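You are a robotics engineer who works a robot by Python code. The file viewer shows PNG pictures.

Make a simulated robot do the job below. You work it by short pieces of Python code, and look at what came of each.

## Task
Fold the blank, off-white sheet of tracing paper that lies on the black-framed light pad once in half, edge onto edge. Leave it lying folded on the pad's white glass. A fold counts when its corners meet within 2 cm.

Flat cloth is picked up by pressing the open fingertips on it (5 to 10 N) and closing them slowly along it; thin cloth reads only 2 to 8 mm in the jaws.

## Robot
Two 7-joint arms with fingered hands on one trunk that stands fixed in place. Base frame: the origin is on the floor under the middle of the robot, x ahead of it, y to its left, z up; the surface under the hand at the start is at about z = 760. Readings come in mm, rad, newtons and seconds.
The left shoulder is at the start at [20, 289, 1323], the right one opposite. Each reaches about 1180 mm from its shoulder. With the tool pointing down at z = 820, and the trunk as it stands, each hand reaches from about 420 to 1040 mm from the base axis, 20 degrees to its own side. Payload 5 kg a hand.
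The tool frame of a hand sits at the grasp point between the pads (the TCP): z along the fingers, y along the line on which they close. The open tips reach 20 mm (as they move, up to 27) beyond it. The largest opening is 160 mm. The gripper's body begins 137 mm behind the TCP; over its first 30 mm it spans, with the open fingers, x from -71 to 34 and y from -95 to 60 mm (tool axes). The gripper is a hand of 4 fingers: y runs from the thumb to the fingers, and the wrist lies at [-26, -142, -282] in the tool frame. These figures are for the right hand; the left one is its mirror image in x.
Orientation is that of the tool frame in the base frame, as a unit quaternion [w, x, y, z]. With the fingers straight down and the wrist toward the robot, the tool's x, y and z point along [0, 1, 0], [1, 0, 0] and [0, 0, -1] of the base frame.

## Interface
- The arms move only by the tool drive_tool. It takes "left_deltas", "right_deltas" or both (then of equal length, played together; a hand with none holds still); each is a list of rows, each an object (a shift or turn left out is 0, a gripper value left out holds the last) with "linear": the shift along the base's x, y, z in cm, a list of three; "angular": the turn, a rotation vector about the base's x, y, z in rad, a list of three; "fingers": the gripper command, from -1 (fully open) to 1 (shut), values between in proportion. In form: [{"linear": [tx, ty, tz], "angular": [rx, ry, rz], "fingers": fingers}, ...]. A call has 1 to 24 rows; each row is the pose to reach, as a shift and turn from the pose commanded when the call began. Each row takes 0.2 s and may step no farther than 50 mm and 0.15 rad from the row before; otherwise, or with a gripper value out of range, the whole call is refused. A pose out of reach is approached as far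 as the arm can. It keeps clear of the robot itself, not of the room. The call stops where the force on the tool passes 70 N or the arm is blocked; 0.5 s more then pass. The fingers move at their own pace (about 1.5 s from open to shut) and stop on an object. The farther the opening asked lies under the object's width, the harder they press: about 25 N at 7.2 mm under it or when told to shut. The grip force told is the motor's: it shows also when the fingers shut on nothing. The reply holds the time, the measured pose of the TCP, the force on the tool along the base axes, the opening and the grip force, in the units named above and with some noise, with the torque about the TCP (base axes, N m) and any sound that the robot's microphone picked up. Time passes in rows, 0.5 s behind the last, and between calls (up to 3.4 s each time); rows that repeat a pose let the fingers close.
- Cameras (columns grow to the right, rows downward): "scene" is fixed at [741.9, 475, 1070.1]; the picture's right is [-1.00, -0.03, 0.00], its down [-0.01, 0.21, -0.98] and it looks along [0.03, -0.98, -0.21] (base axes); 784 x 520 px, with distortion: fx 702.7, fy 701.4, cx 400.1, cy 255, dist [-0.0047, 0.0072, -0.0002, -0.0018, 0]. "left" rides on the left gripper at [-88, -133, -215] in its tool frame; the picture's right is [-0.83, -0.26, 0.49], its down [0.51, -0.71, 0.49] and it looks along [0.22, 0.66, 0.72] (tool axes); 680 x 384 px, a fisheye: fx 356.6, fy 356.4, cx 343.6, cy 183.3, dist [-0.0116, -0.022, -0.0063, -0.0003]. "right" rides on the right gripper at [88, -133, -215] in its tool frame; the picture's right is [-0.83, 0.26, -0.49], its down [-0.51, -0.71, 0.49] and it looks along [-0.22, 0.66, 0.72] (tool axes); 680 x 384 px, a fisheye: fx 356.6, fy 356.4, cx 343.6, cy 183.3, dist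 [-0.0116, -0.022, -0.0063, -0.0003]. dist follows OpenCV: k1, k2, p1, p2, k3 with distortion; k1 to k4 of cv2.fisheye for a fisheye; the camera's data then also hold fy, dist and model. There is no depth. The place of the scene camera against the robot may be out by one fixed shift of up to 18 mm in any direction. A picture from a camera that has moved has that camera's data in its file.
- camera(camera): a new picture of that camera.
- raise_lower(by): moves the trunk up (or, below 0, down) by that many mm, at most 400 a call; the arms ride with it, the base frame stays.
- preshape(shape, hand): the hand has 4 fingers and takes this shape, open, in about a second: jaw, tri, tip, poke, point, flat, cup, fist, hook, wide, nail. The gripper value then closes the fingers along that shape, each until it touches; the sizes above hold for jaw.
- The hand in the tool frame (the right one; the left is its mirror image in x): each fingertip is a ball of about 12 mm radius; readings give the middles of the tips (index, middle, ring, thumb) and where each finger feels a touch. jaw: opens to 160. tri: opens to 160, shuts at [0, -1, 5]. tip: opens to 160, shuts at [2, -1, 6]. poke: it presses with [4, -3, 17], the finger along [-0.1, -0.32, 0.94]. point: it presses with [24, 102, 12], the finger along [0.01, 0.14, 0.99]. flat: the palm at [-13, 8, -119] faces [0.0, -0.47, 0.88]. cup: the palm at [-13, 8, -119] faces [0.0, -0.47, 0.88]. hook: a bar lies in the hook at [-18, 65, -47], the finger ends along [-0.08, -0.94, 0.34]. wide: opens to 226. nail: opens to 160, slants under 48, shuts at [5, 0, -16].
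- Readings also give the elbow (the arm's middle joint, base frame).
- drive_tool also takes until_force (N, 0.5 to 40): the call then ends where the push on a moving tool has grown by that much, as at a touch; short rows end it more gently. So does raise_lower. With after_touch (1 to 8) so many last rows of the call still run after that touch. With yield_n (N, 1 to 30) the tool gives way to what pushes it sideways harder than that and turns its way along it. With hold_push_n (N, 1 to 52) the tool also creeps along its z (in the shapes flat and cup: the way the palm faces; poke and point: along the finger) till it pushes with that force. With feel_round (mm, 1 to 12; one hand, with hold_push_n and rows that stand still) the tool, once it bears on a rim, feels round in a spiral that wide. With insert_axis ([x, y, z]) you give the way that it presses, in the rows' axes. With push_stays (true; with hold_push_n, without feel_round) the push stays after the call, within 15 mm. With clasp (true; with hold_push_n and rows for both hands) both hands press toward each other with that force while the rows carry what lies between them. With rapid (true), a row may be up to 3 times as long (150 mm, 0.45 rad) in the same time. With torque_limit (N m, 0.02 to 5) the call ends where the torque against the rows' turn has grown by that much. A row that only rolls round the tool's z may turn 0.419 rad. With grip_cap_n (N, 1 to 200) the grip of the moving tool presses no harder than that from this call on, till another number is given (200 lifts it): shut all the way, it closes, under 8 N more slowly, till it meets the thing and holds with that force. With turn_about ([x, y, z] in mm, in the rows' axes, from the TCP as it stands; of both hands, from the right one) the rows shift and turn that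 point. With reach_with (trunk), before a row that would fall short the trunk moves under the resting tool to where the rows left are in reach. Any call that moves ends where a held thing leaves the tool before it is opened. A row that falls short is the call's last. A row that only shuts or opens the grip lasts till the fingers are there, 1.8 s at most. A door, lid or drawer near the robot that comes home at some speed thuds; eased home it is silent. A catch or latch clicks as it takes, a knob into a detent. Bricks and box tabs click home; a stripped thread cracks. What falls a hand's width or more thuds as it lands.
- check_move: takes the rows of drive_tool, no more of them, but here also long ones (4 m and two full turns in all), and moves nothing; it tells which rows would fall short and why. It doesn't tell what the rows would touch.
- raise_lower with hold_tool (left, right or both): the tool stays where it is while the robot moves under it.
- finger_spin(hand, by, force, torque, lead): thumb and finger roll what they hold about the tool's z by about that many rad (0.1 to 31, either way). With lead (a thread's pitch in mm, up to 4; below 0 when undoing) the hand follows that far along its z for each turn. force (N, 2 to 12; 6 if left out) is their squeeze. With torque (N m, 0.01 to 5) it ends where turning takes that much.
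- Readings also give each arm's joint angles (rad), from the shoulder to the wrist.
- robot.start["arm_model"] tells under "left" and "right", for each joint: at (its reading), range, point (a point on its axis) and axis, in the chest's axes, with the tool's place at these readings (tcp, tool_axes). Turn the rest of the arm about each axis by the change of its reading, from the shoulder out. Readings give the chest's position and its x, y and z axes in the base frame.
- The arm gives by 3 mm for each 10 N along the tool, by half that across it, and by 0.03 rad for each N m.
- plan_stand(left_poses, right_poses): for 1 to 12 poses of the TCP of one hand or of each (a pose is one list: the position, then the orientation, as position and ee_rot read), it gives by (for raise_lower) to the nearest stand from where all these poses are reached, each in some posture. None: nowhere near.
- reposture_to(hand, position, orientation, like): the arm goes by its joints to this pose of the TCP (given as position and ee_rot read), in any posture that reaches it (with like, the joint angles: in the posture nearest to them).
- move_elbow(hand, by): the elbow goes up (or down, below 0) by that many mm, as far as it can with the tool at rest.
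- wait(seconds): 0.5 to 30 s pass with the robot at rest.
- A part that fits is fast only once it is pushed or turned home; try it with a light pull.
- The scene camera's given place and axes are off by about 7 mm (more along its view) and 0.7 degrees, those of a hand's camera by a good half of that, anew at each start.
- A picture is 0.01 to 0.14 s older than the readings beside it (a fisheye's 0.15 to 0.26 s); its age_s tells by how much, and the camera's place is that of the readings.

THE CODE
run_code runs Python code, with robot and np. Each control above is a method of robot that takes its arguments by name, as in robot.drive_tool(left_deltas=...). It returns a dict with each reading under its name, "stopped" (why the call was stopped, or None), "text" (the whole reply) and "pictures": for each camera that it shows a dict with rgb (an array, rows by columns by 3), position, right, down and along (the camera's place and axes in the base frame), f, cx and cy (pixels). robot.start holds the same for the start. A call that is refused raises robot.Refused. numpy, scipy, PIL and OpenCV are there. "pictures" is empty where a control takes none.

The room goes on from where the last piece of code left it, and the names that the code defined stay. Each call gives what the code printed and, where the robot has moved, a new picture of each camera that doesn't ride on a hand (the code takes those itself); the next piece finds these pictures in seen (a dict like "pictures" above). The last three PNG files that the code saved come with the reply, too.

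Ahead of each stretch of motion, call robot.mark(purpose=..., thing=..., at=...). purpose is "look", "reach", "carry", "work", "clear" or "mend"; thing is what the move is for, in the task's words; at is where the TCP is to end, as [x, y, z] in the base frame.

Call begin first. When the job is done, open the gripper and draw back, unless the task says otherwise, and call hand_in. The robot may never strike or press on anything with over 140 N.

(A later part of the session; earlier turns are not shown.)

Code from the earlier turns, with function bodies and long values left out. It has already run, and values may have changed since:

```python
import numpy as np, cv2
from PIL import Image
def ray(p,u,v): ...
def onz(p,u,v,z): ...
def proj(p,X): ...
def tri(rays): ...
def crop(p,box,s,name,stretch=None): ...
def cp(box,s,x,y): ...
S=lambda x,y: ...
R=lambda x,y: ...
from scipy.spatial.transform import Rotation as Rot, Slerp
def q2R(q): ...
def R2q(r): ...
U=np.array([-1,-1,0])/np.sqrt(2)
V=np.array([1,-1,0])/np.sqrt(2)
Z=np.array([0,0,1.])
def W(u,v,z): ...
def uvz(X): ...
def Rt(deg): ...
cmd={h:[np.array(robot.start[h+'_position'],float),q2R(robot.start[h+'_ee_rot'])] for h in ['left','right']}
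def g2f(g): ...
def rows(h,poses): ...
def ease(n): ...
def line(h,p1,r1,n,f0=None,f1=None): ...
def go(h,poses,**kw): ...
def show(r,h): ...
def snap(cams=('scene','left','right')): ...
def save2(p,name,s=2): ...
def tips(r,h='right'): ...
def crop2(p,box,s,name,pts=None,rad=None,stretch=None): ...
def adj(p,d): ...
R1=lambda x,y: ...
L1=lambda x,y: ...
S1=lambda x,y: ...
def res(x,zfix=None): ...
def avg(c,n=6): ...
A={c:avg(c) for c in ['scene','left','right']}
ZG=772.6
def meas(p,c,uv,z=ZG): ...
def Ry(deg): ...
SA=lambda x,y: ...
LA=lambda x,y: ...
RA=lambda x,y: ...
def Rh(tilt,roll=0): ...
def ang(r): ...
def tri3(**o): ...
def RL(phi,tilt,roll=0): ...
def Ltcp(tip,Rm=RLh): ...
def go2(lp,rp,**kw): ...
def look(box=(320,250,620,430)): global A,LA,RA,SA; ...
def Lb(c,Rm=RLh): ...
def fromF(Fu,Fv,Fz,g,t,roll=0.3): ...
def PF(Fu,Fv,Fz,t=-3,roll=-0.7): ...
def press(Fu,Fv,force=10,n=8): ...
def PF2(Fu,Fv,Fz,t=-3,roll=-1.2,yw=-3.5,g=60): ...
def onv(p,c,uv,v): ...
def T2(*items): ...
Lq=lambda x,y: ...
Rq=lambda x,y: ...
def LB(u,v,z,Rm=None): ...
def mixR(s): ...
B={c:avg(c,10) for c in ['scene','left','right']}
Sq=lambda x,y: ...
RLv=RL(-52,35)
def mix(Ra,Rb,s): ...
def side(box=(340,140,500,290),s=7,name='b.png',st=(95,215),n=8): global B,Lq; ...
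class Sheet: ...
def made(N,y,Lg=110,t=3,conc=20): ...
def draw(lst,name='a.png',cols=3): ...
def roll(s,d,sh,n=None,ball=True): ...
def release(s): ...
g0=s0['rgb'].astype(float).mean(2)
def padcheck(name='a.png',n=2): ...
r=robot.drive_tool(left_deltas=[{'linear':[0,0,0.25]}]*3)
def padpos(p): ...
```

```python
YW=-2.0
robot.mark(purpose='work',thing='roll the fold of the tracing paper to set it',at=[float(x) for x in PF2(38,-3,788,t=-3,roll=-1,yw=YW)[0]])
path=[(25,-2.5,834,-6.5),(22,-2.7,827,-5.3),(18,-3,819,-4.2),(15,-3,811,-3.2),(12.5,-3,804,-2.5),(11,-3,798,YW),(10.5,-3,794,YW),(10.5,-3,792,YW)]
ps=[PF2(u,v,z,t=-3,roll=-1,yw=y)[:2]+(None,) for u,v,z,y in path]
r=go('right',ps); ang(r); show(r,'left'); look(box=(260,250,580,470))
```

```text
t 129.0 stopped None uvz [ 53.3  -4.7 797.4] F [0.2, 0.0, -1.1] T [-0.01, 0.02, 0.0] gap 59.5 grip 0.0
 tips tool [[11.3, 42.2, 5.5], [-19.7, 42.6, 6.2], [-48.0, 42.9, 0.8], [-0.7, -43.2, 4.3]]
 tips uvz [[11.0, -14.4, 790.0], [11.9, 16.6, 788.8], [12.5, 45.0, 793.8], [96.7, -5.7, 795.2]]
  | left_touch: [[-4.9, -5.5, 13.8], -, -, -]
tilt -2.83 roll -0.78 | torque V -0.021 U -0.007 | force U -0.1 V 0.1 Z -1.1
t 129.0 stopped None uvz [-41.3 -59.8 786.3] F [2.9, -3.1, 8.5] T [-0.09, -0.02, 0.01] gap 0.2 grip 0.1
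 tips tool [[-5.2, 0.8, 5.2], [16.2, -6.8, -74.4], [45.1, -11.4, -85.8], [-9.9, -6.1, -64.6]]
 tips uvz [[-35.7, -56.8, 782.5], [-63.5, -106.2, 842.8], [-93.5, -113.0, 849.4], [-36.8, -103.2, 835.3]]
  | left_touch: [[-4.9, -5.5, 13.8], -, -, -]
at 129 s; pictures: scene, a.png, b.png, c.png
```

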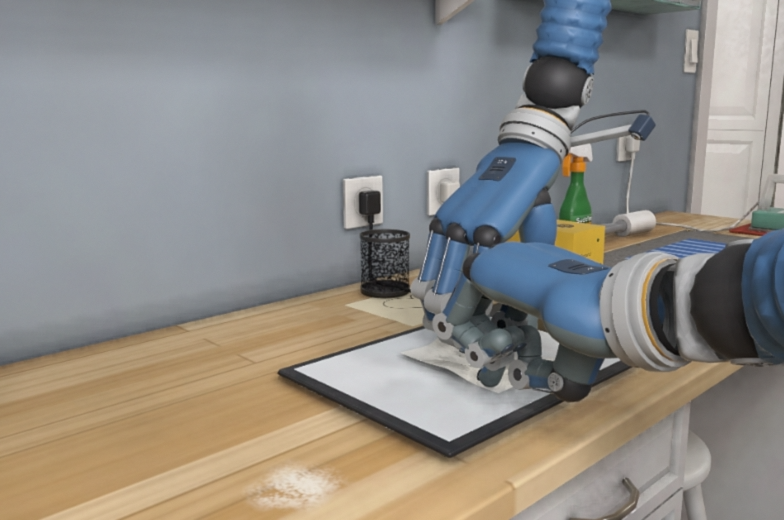

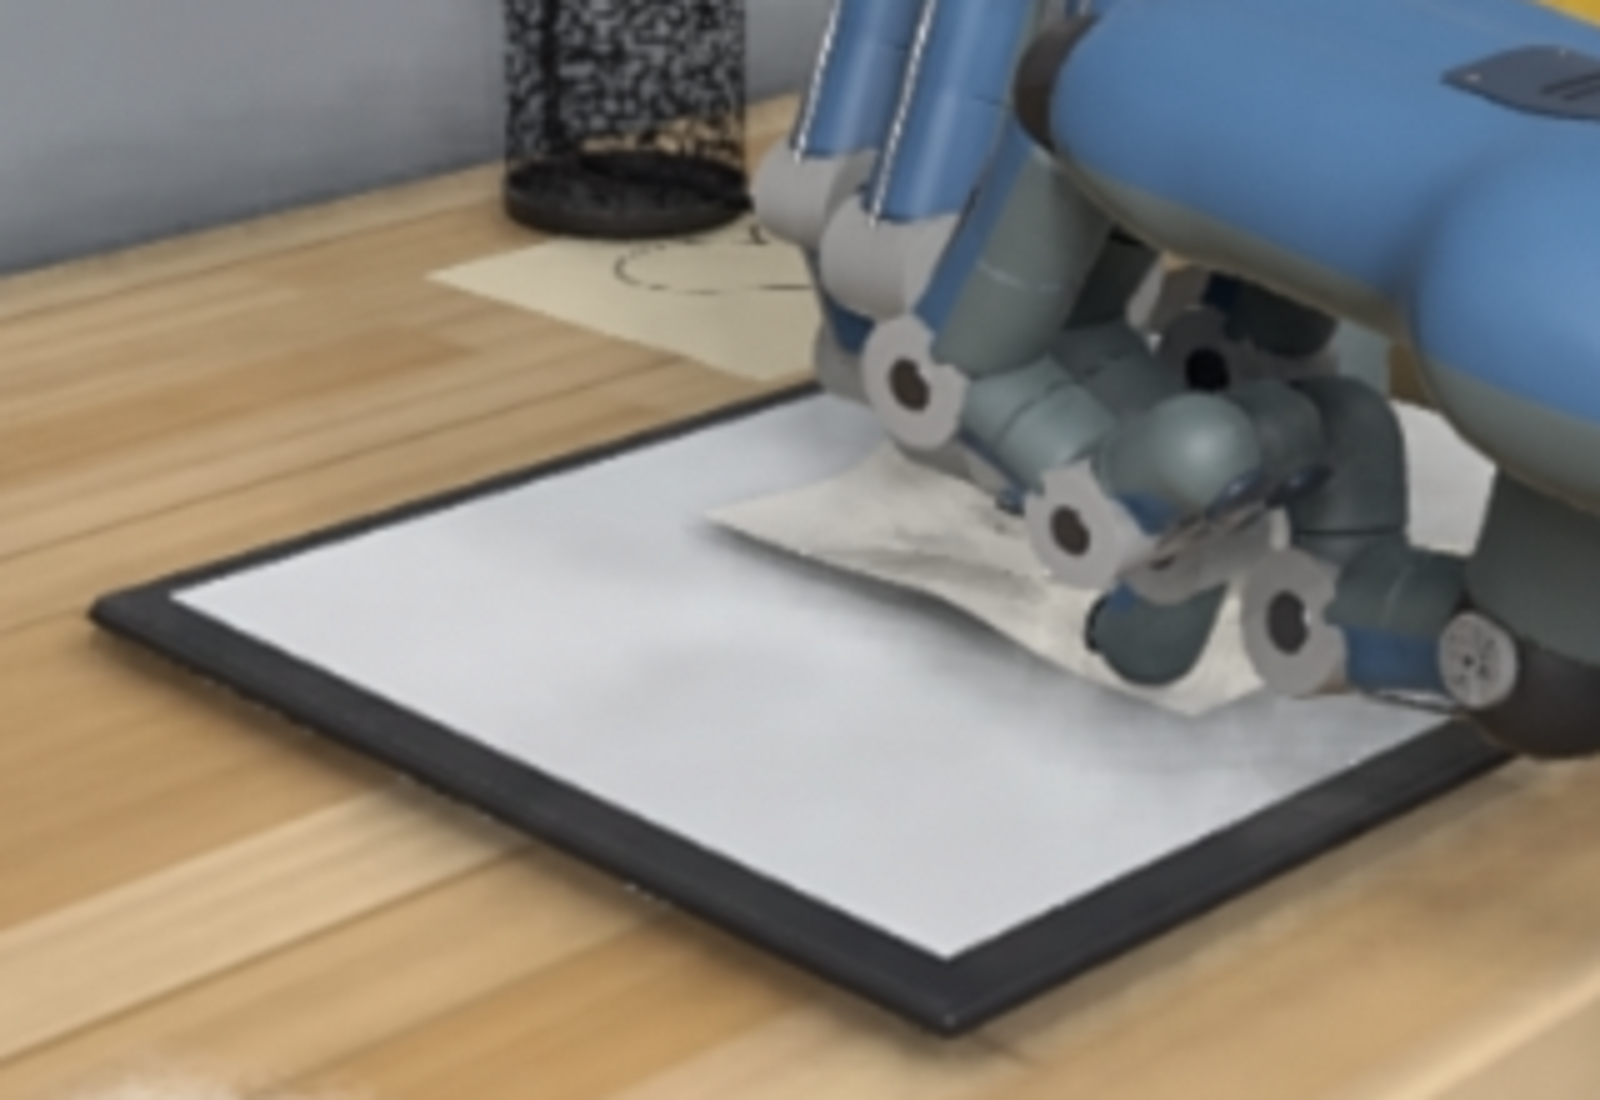

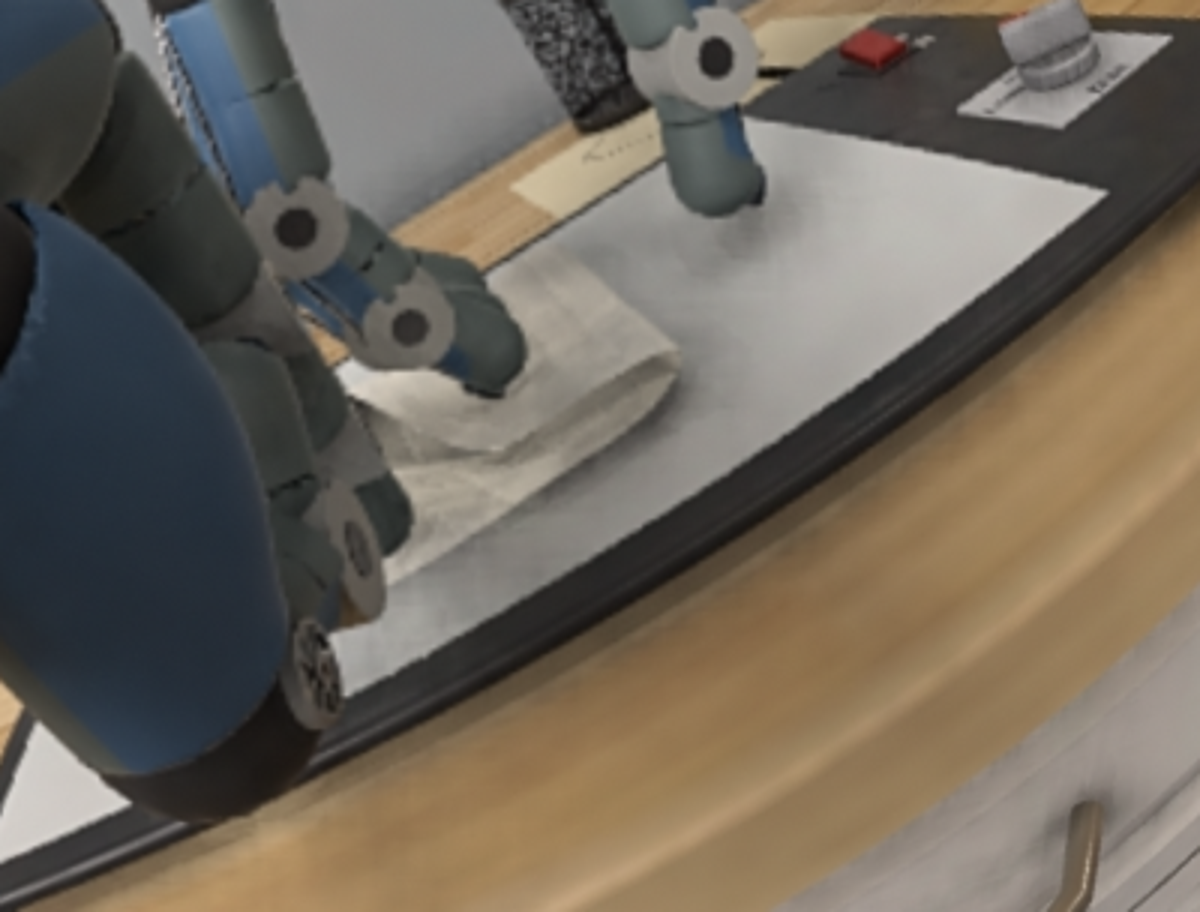

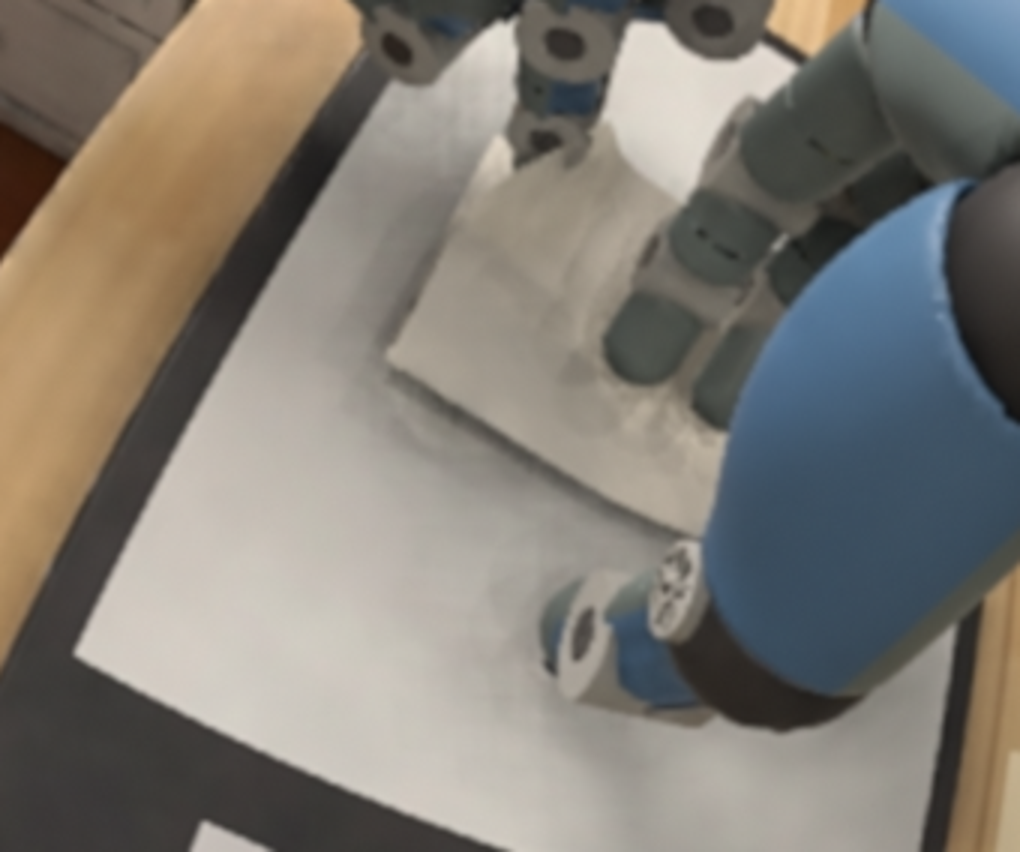

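```python
side(box=(335,145,475,285),s=8,n=10)
crop2(B['right'],(245,125,385,290),7,'c.png',stretch=(110,225))
crop2(B['scene'],(390,325,540,400),10,'a.png',stretch=(110,235))
```

```text
at 129 s; pictures: b.png, c.png, a.png
```

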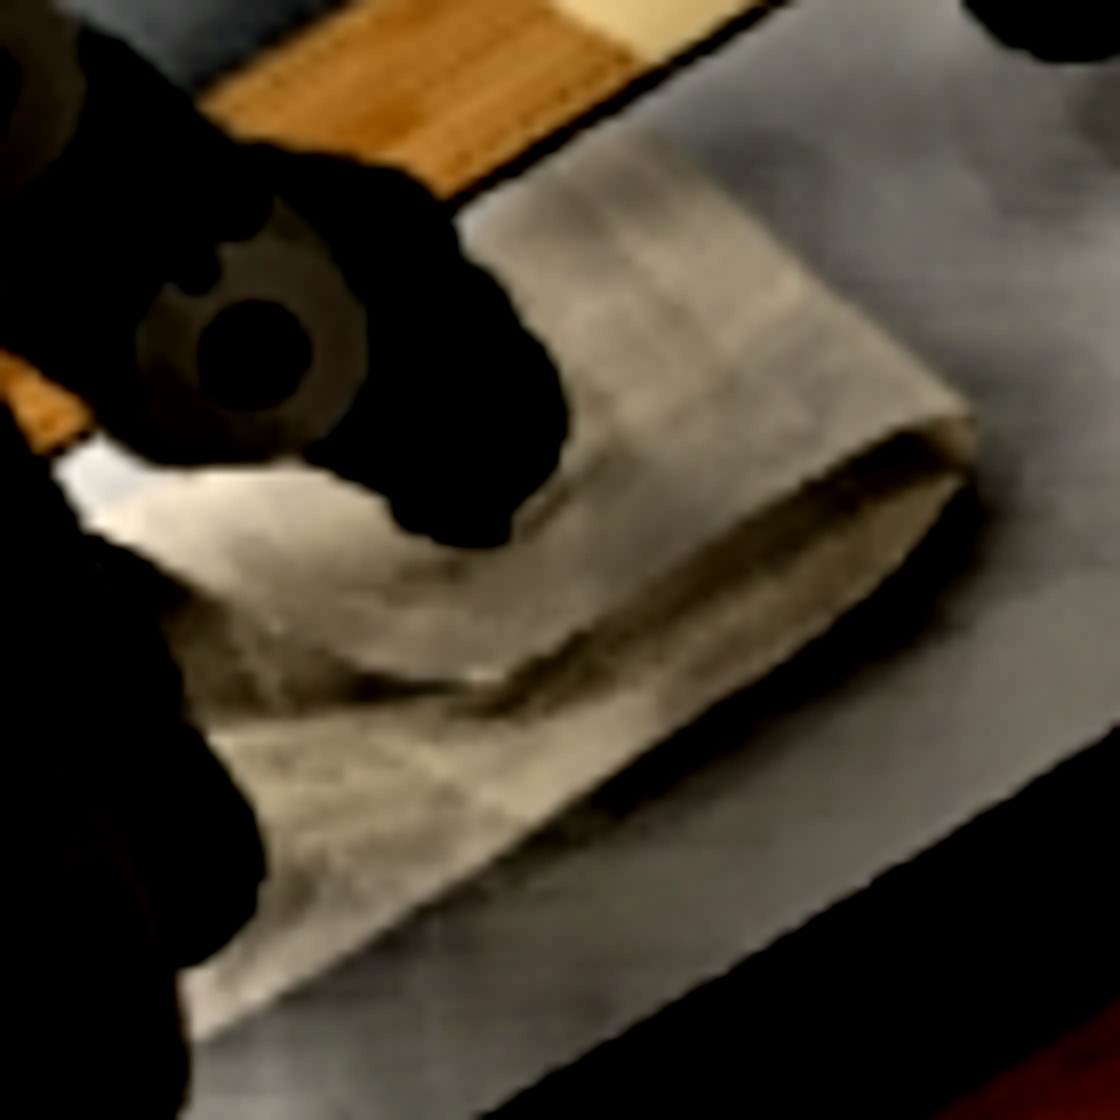

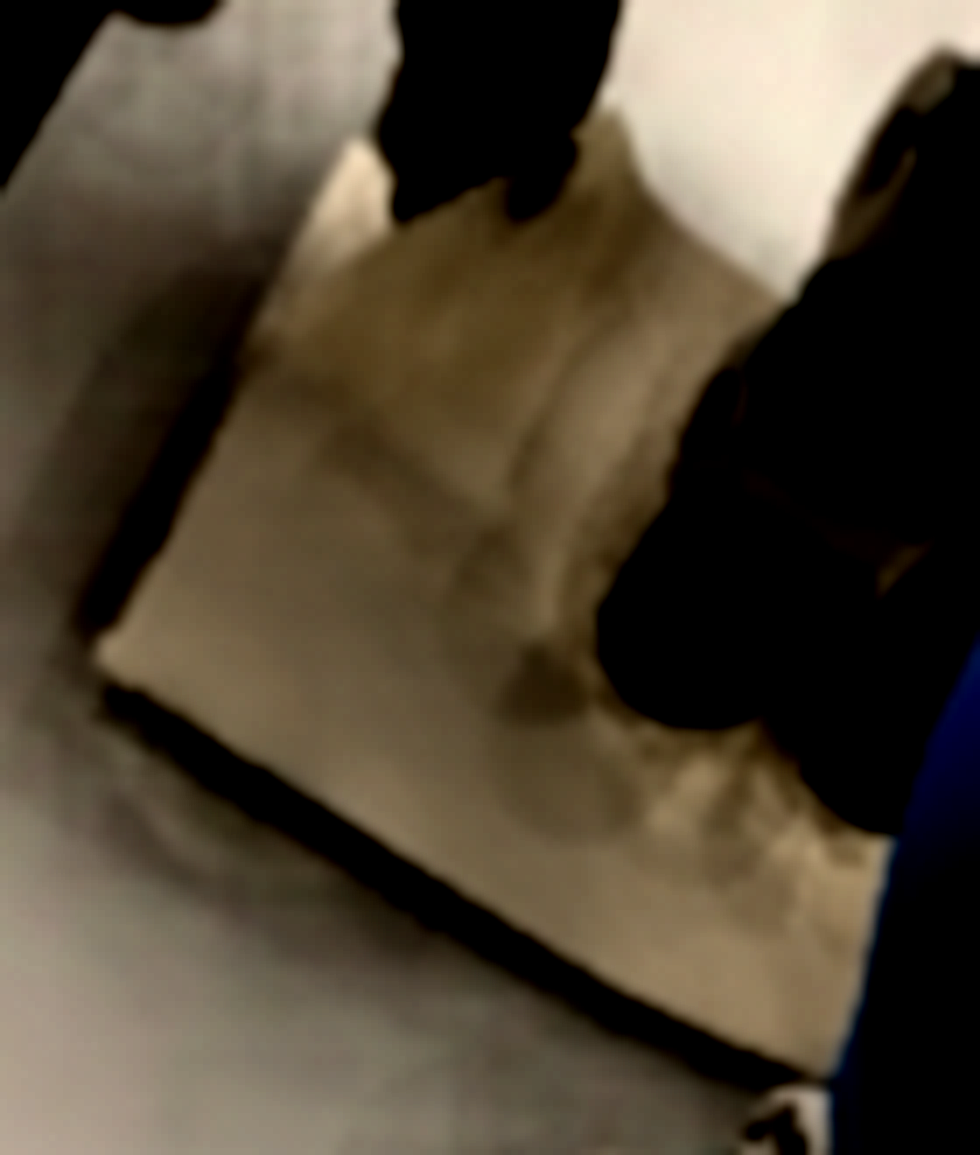

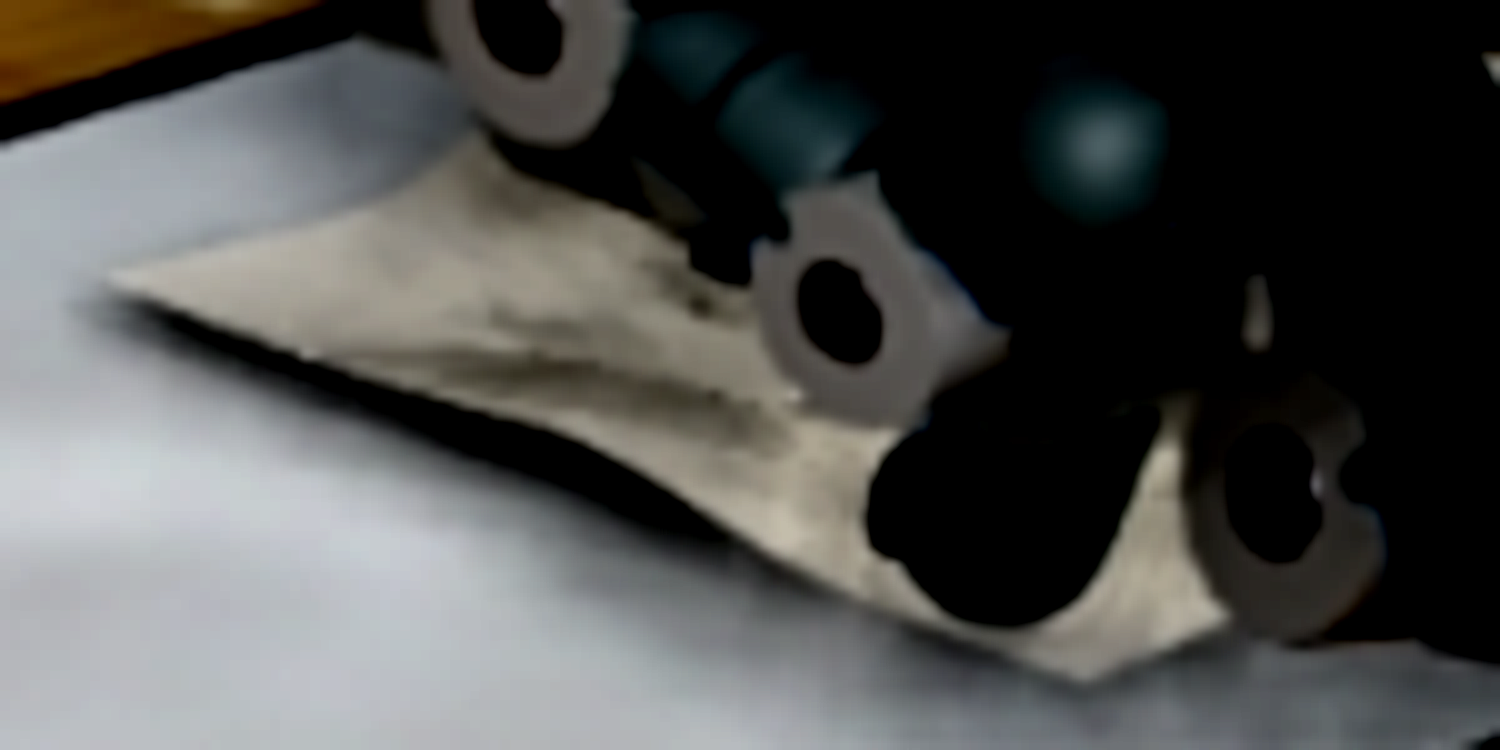

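```python
Ud=Rot.from_rotvec(Z*np.radians(-2.5)).apply(U)
p,Rm=cmd['right']
steps=[(0,1.5),(0,2.5),(0,2.5),(2,2.5),(5,2.5),(8,2.5),(11,2.5),(14,2.5),(14,2.5)]
r=go('right',[(p+Ud*a-Z*b,Rm,None) for a,b in steps],hold_push_n=2.5); cmd['right'][1]=Rm; ang(r); show(r,'left')
def look2():
    global A,B,SA,LA,RA,Lq
    A=B={c:avg(c,6) for c in ['scene','left','right']}
    bs=(380,300,560,410); bl=(325,130,495,295); br=(235,110,415,310)
    crop2(A['scene'],bs,8,'a.png',stretch=(40,240)); SA=lambda x,y:cp(bs,8,x,y)
    crop2(A['left'],bl,7,'b.png',stretch=(60,215)); LA=Lq=lambda x,y:cp(bl,7,x,y)
    crop2(A['right'],br,6,'c.png',stretch=(70,230)); RA=lambda x,y:cp(br,6,x,y)
look2()
```

```text
t 131.4 stopped None uvz [ 68.   -4.  794.1] F [1.1, 2.0, 2.8] T [0.18, -0.11, 0.02] gap 59.5 grip 0.1
 tips tool [[11.0, 42.4, 6.2], [-19.3, 41.8, 6.5], [-48.0, 42.9, 0.8], [-0.7, -43.2, 4.3]]
 tips uvz [[25.5, -13.4, 786.1], [27.4, 16.9, 785.5], [27.2, 45.7, 790.7], [111.4, -5.0, 791.7]]
  | left_touch: [[-4.3, -7.5, 14.4], -, -, -]
  | right_touch: [[17.3, 44.3, 21.4], -, -, -]
tilt -2.57 roll -0.76 | torque V 0.205 U -0.049 | force U -2.2 V -0.6 Z 2.8
t 131.4 stopped None uvz [-41.1 -60.2 786.7] F [2.5, -1.7, 8.5] T [-0.07, -0.05, 0.01] gap 0.2 grip 0.0
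 tips tool [[-5.1, -0.1, 5.3], [16.2, -6.8, -74.4], [45.1, -11.4, -85.8], [-10.1, -5.2, -65.5]]
 tips uvz [[-35.6, -57.8, 782.3], [-63.3, -106.3, 843.5], [-93.3, -113.0, 850.0], [-36.4, -103.2, 837.2]]
  | left_touch: [[-4.3, -7.5, 14.4], -, -, -]
  | right_touch: [[17.3, 44.3, 21.4], -, -, -]
at 132 s; pictures: scene, a.png, b.png, c.png
```

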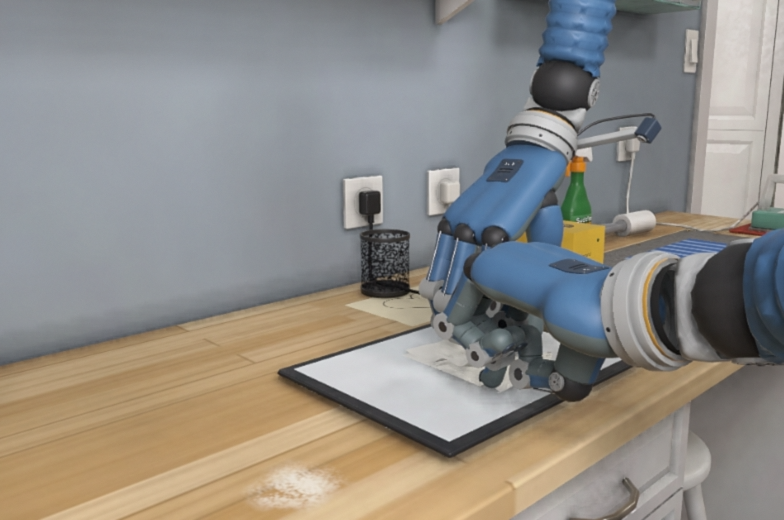

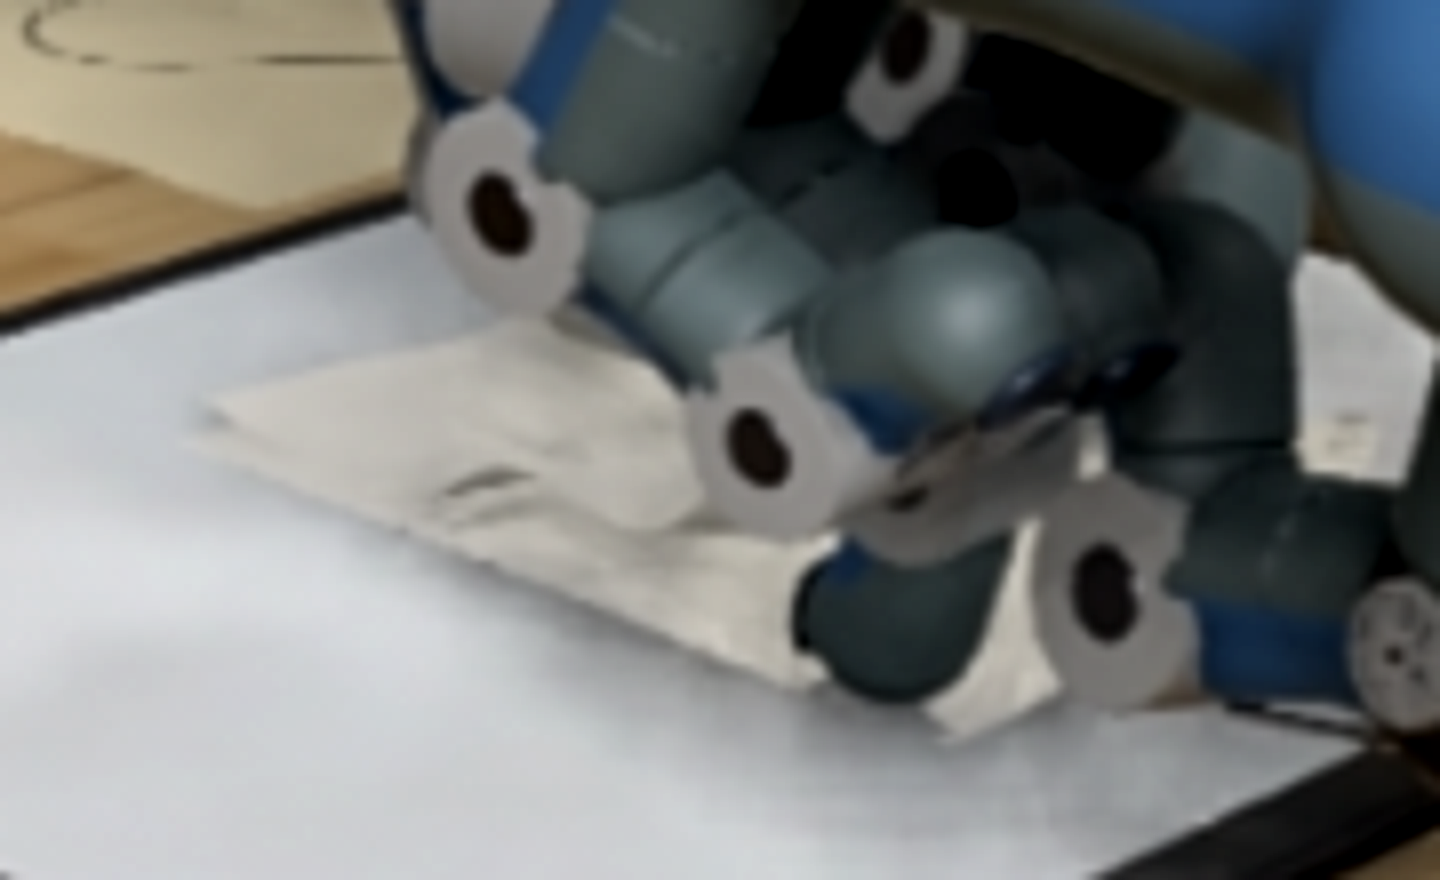

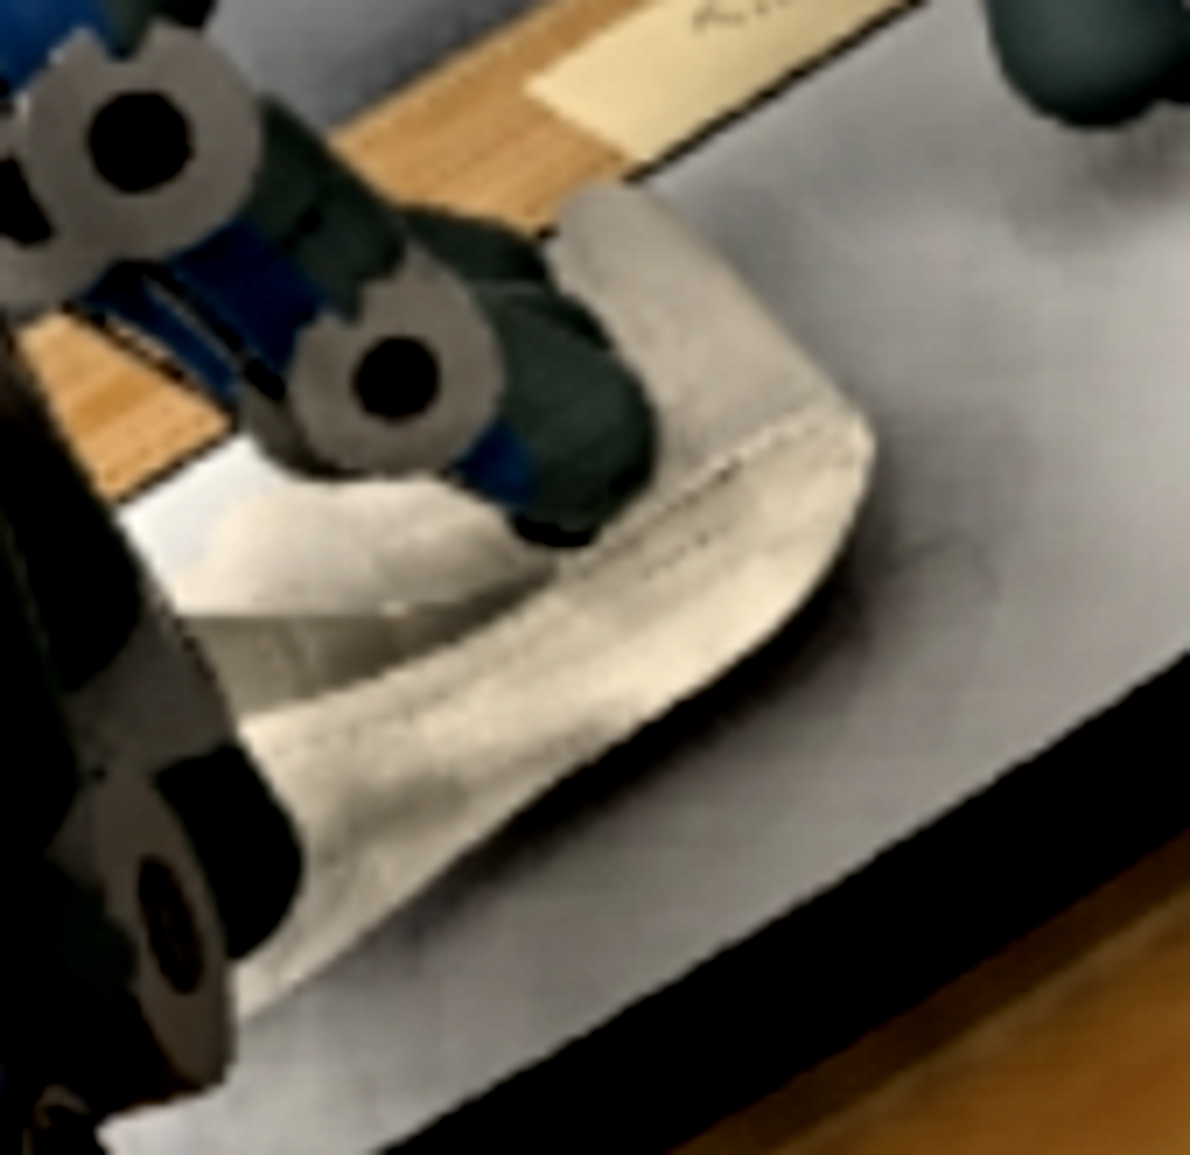

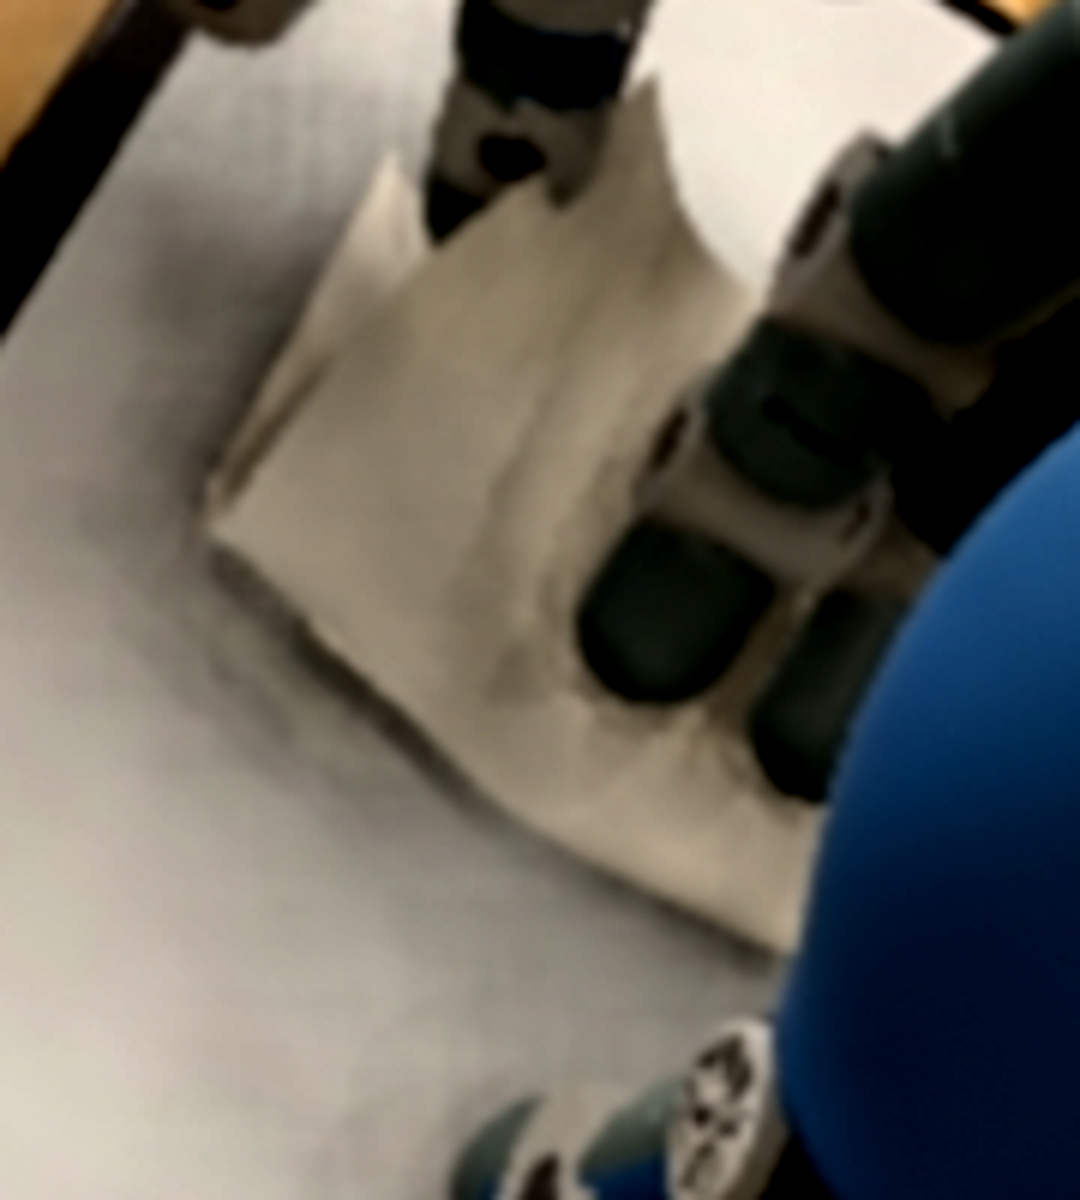

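```python
print('apex near',tri3(left=(868,435),right=(210,525)))
for p in [(350,660),(500,810),(640,890),(790,960)]:
    print([uvz(meas(A['right'],'right',RA(*p),z)).round(0).tolist() for z in (ZG+4,ZG+10,ZG+20)])
print('bottom far corner',[uvz(meas(A['scene'],'scene',SA(188,438),z)) for z in (ZG+.5,ZG+3)])
print('top far corner',[uvz(meas(A['scene'],'scene',SA(205,400),z)) for z in (ZG+4,ZG+8)])
print('bottom near corner',tri3(right=(388,150),scene=(950,742)))
print('top near corner', [onv(A['right'],'right',RA(652,72),v) for v in (-75,-65,-55,-45)])
crop2(A['scene'],(440,355,520,400),16,'a.png',stretch=(60,240))
crop2(A['left'],(300,190,400,290),11,'b.png',stretch=(0,215))
crop2(A['right'],(280,105,380,195),11,'c.png',stretch=(0,230))
```

```text
apex near (array([ 50.1, -76.1, 792.5]), [0.6, 0.6])
[[48.0, -50.0, 777.0], [52.0, -51.0, 783.0], [58.0, -53.0, 793.0]]
[[58.0, -24.0, 777.0], [62.0, -26.0, 783.0], [67.0, -28.0, 793.0]]
[[60.0, -2.0, 777.0], [64.0, -4.0, 783.0], [69.0, -8.0, 793.0]]
[[60.0, 22.0, 777.0], [64.0, 20.0, 783.0], [69.0, 15.0, 793.0]]
bottom far corner [array([-34. ,  74.3, 773.1]), array([-38.7,  69.5, 775.6])]
top far corner [array([-27.6,  77.3, 776.6]), array([-35.3,  69.5, 780.6])]
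bottom near corner (array([-40.8, -73.9, 772.2]), [1.0, 1.0])
top near corner [array([ 99.6, -75. , 937.9]), array([ 47.1, -65. , 891.4]), array([ -5.4, -55. , 844.8]), array([-57.9, -45. , 798.3])]
at 132 s; pictures: a.png, b.png, c.png
```

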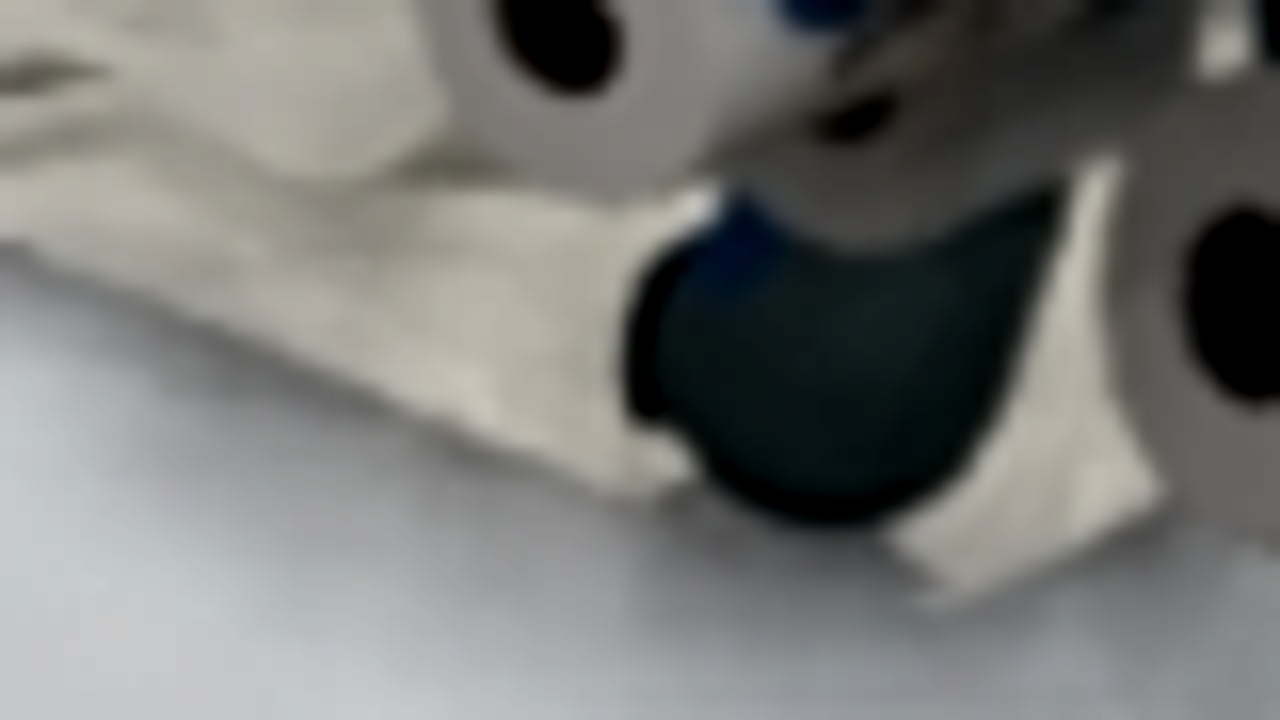

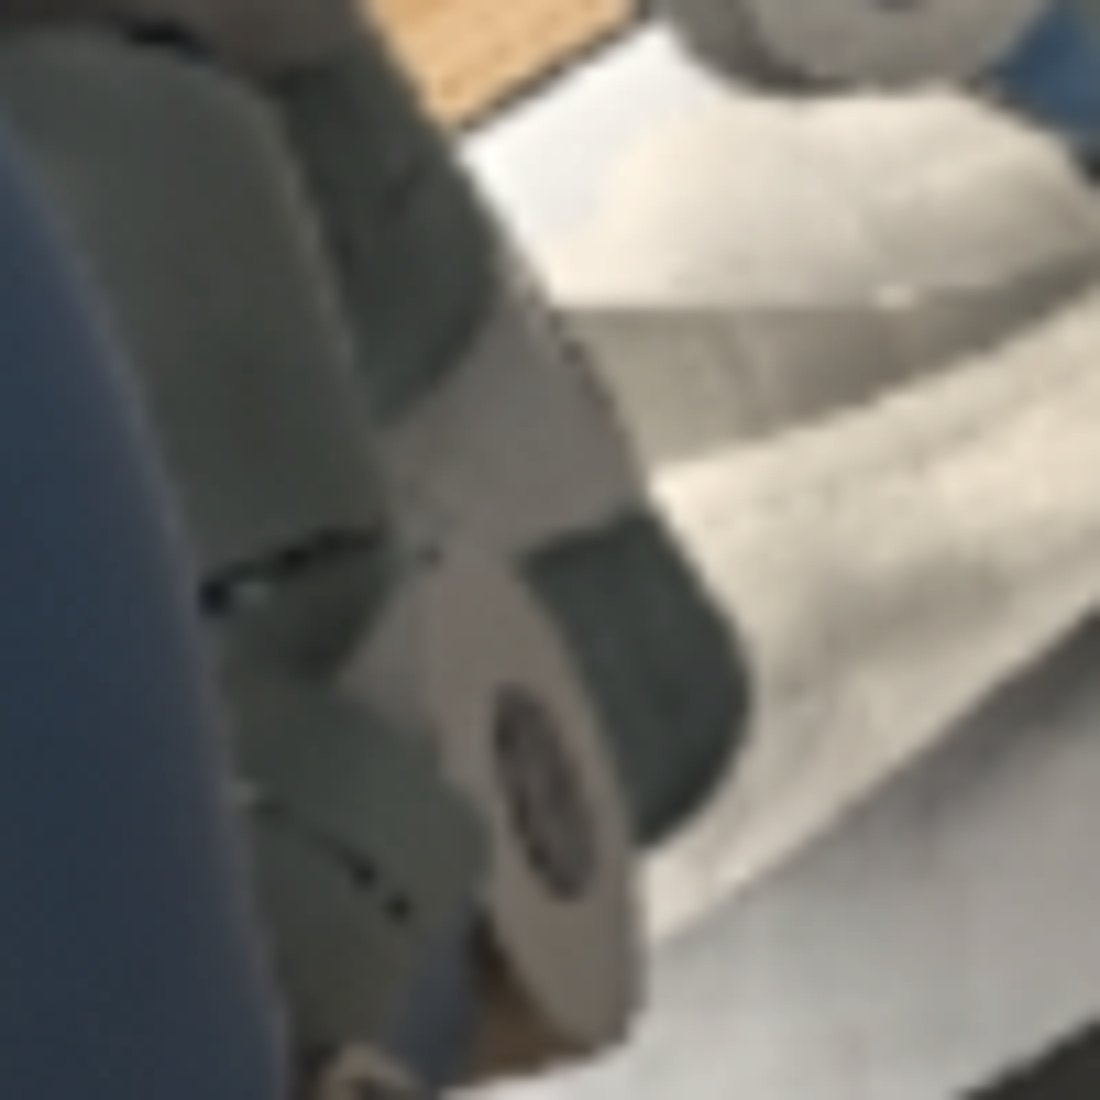

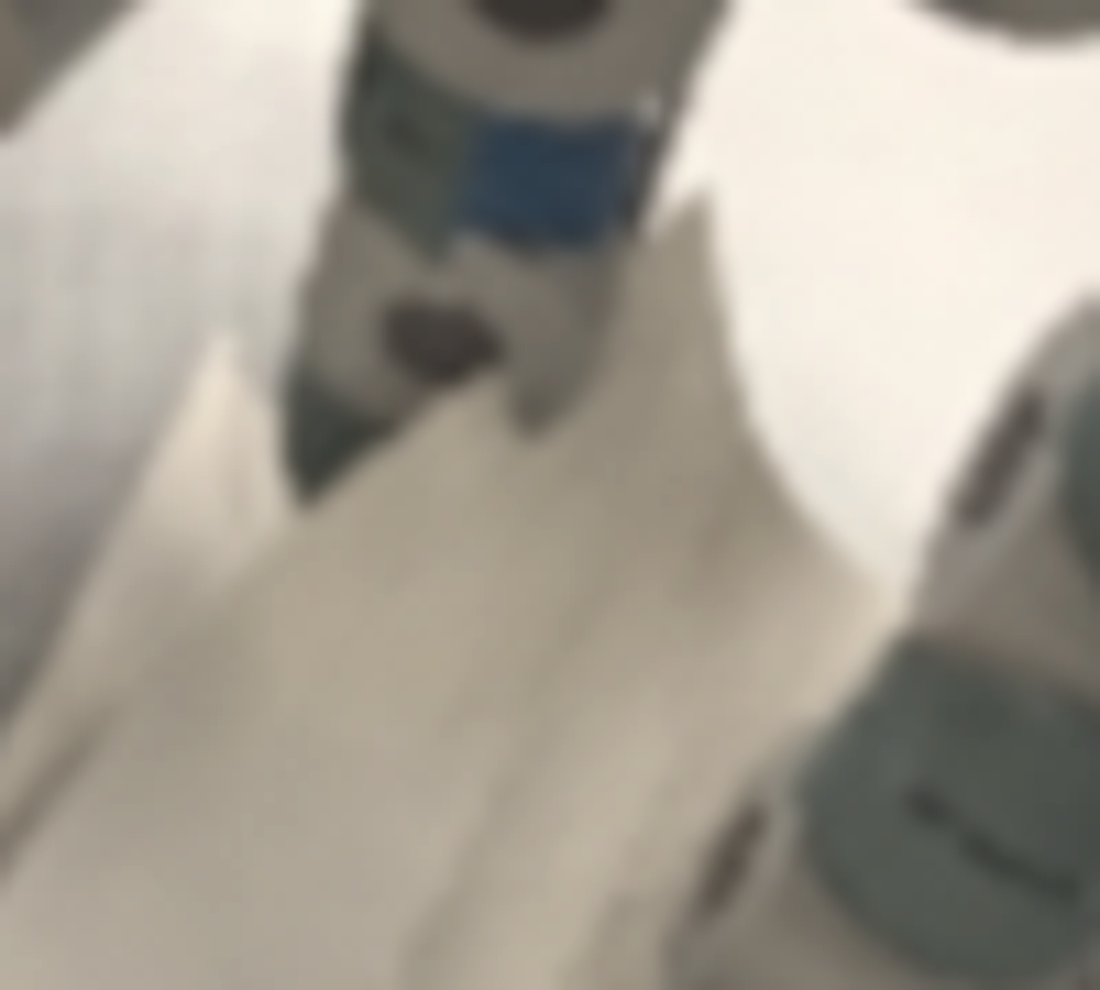

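```python
robot.mark(purpose='mend',thing='free the corner of the tracing paper from the left finger',at=[float(x) for x in LB(-46,-92,800,RLv)[0]])
p=cmd['left'][0]
r=go('left',[(p+U*a+V*b+Z*c,RLv,None) for a,b,c in [(0,-1,5),(0,-6,9),(-2,-15,12),(-5,-25,15),(-9,-33,17),(-10,-35,18)]]); show(r,'right')
cmd['left'][0]=np.array(r['left_position'],float)
def look2():
    global A,B,SA,LA,RA,Lq
    A=B={c:avg(c,6) for c in ['scene','left','right']}
    bs=(380,300,560,410); bl=(325,120,505,300); br=(235,110,415,310)
    crop2(A['scene'],bs,8,'a.png',stretch=(40,240)); SA=lambda x,y:cp(bs,8,x,y)
    crop2(A['left'],bl,7,'b.png',stretch=(60,215)); LA=Lq=lambda x,y:cp(bl,7,x,y)
    crop2(A['right'],br,6,'c.png',stretch=(70,230)); RA=lambda x,y:cp(br,6,x,y)
look2()
```

```text
t 133.4 stopped None uvz [-48.9 -96.8 802.4] F [0.0, -0.3, 0.2] T [-0.07, -0.02, -0.01] gap 0.2 grip 0.1
 tips tool [[-6.1, 1.8, 5.5], [16.2, -6.8, -74.4], [45.1, -11.4, -85.8], [-10.1, -5.2, -65.5]]
 tips uvz [[-42.2, -92.9, 799.0], [-71.1, -142.9, 859.2], [-101.1, -149.6, 865.7], [-44.2, -139.8, 852.9]]
  | right_touch: [[16.0, 43.2, 21.4], -, -, -]
t 133.4 stopped None uvz [ 68.2  -4.  794.6] F [0.2, -0.1, 4.0] T [0.13, -0.15, 0.0] gap 58.5 grip 0.0
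 tips tool [[9.7, 41.2, 6.0], [-20.0, 42.4, 5.3], [-48.0, 42.9, 0.8], [-0.7, -43.2, 4.3]]
 tips uvz [[27.0, -12.4, 786.9], [26.8, 17.4, 787.2], [27.2, 45.4, 791.4], [111.6, -4.9, 792.2]]
  | right_touch: [[16.0, 43.2, 21.4], -, -, -]
at 133 s; pictures: scene, a.png, b.png, c.png
```

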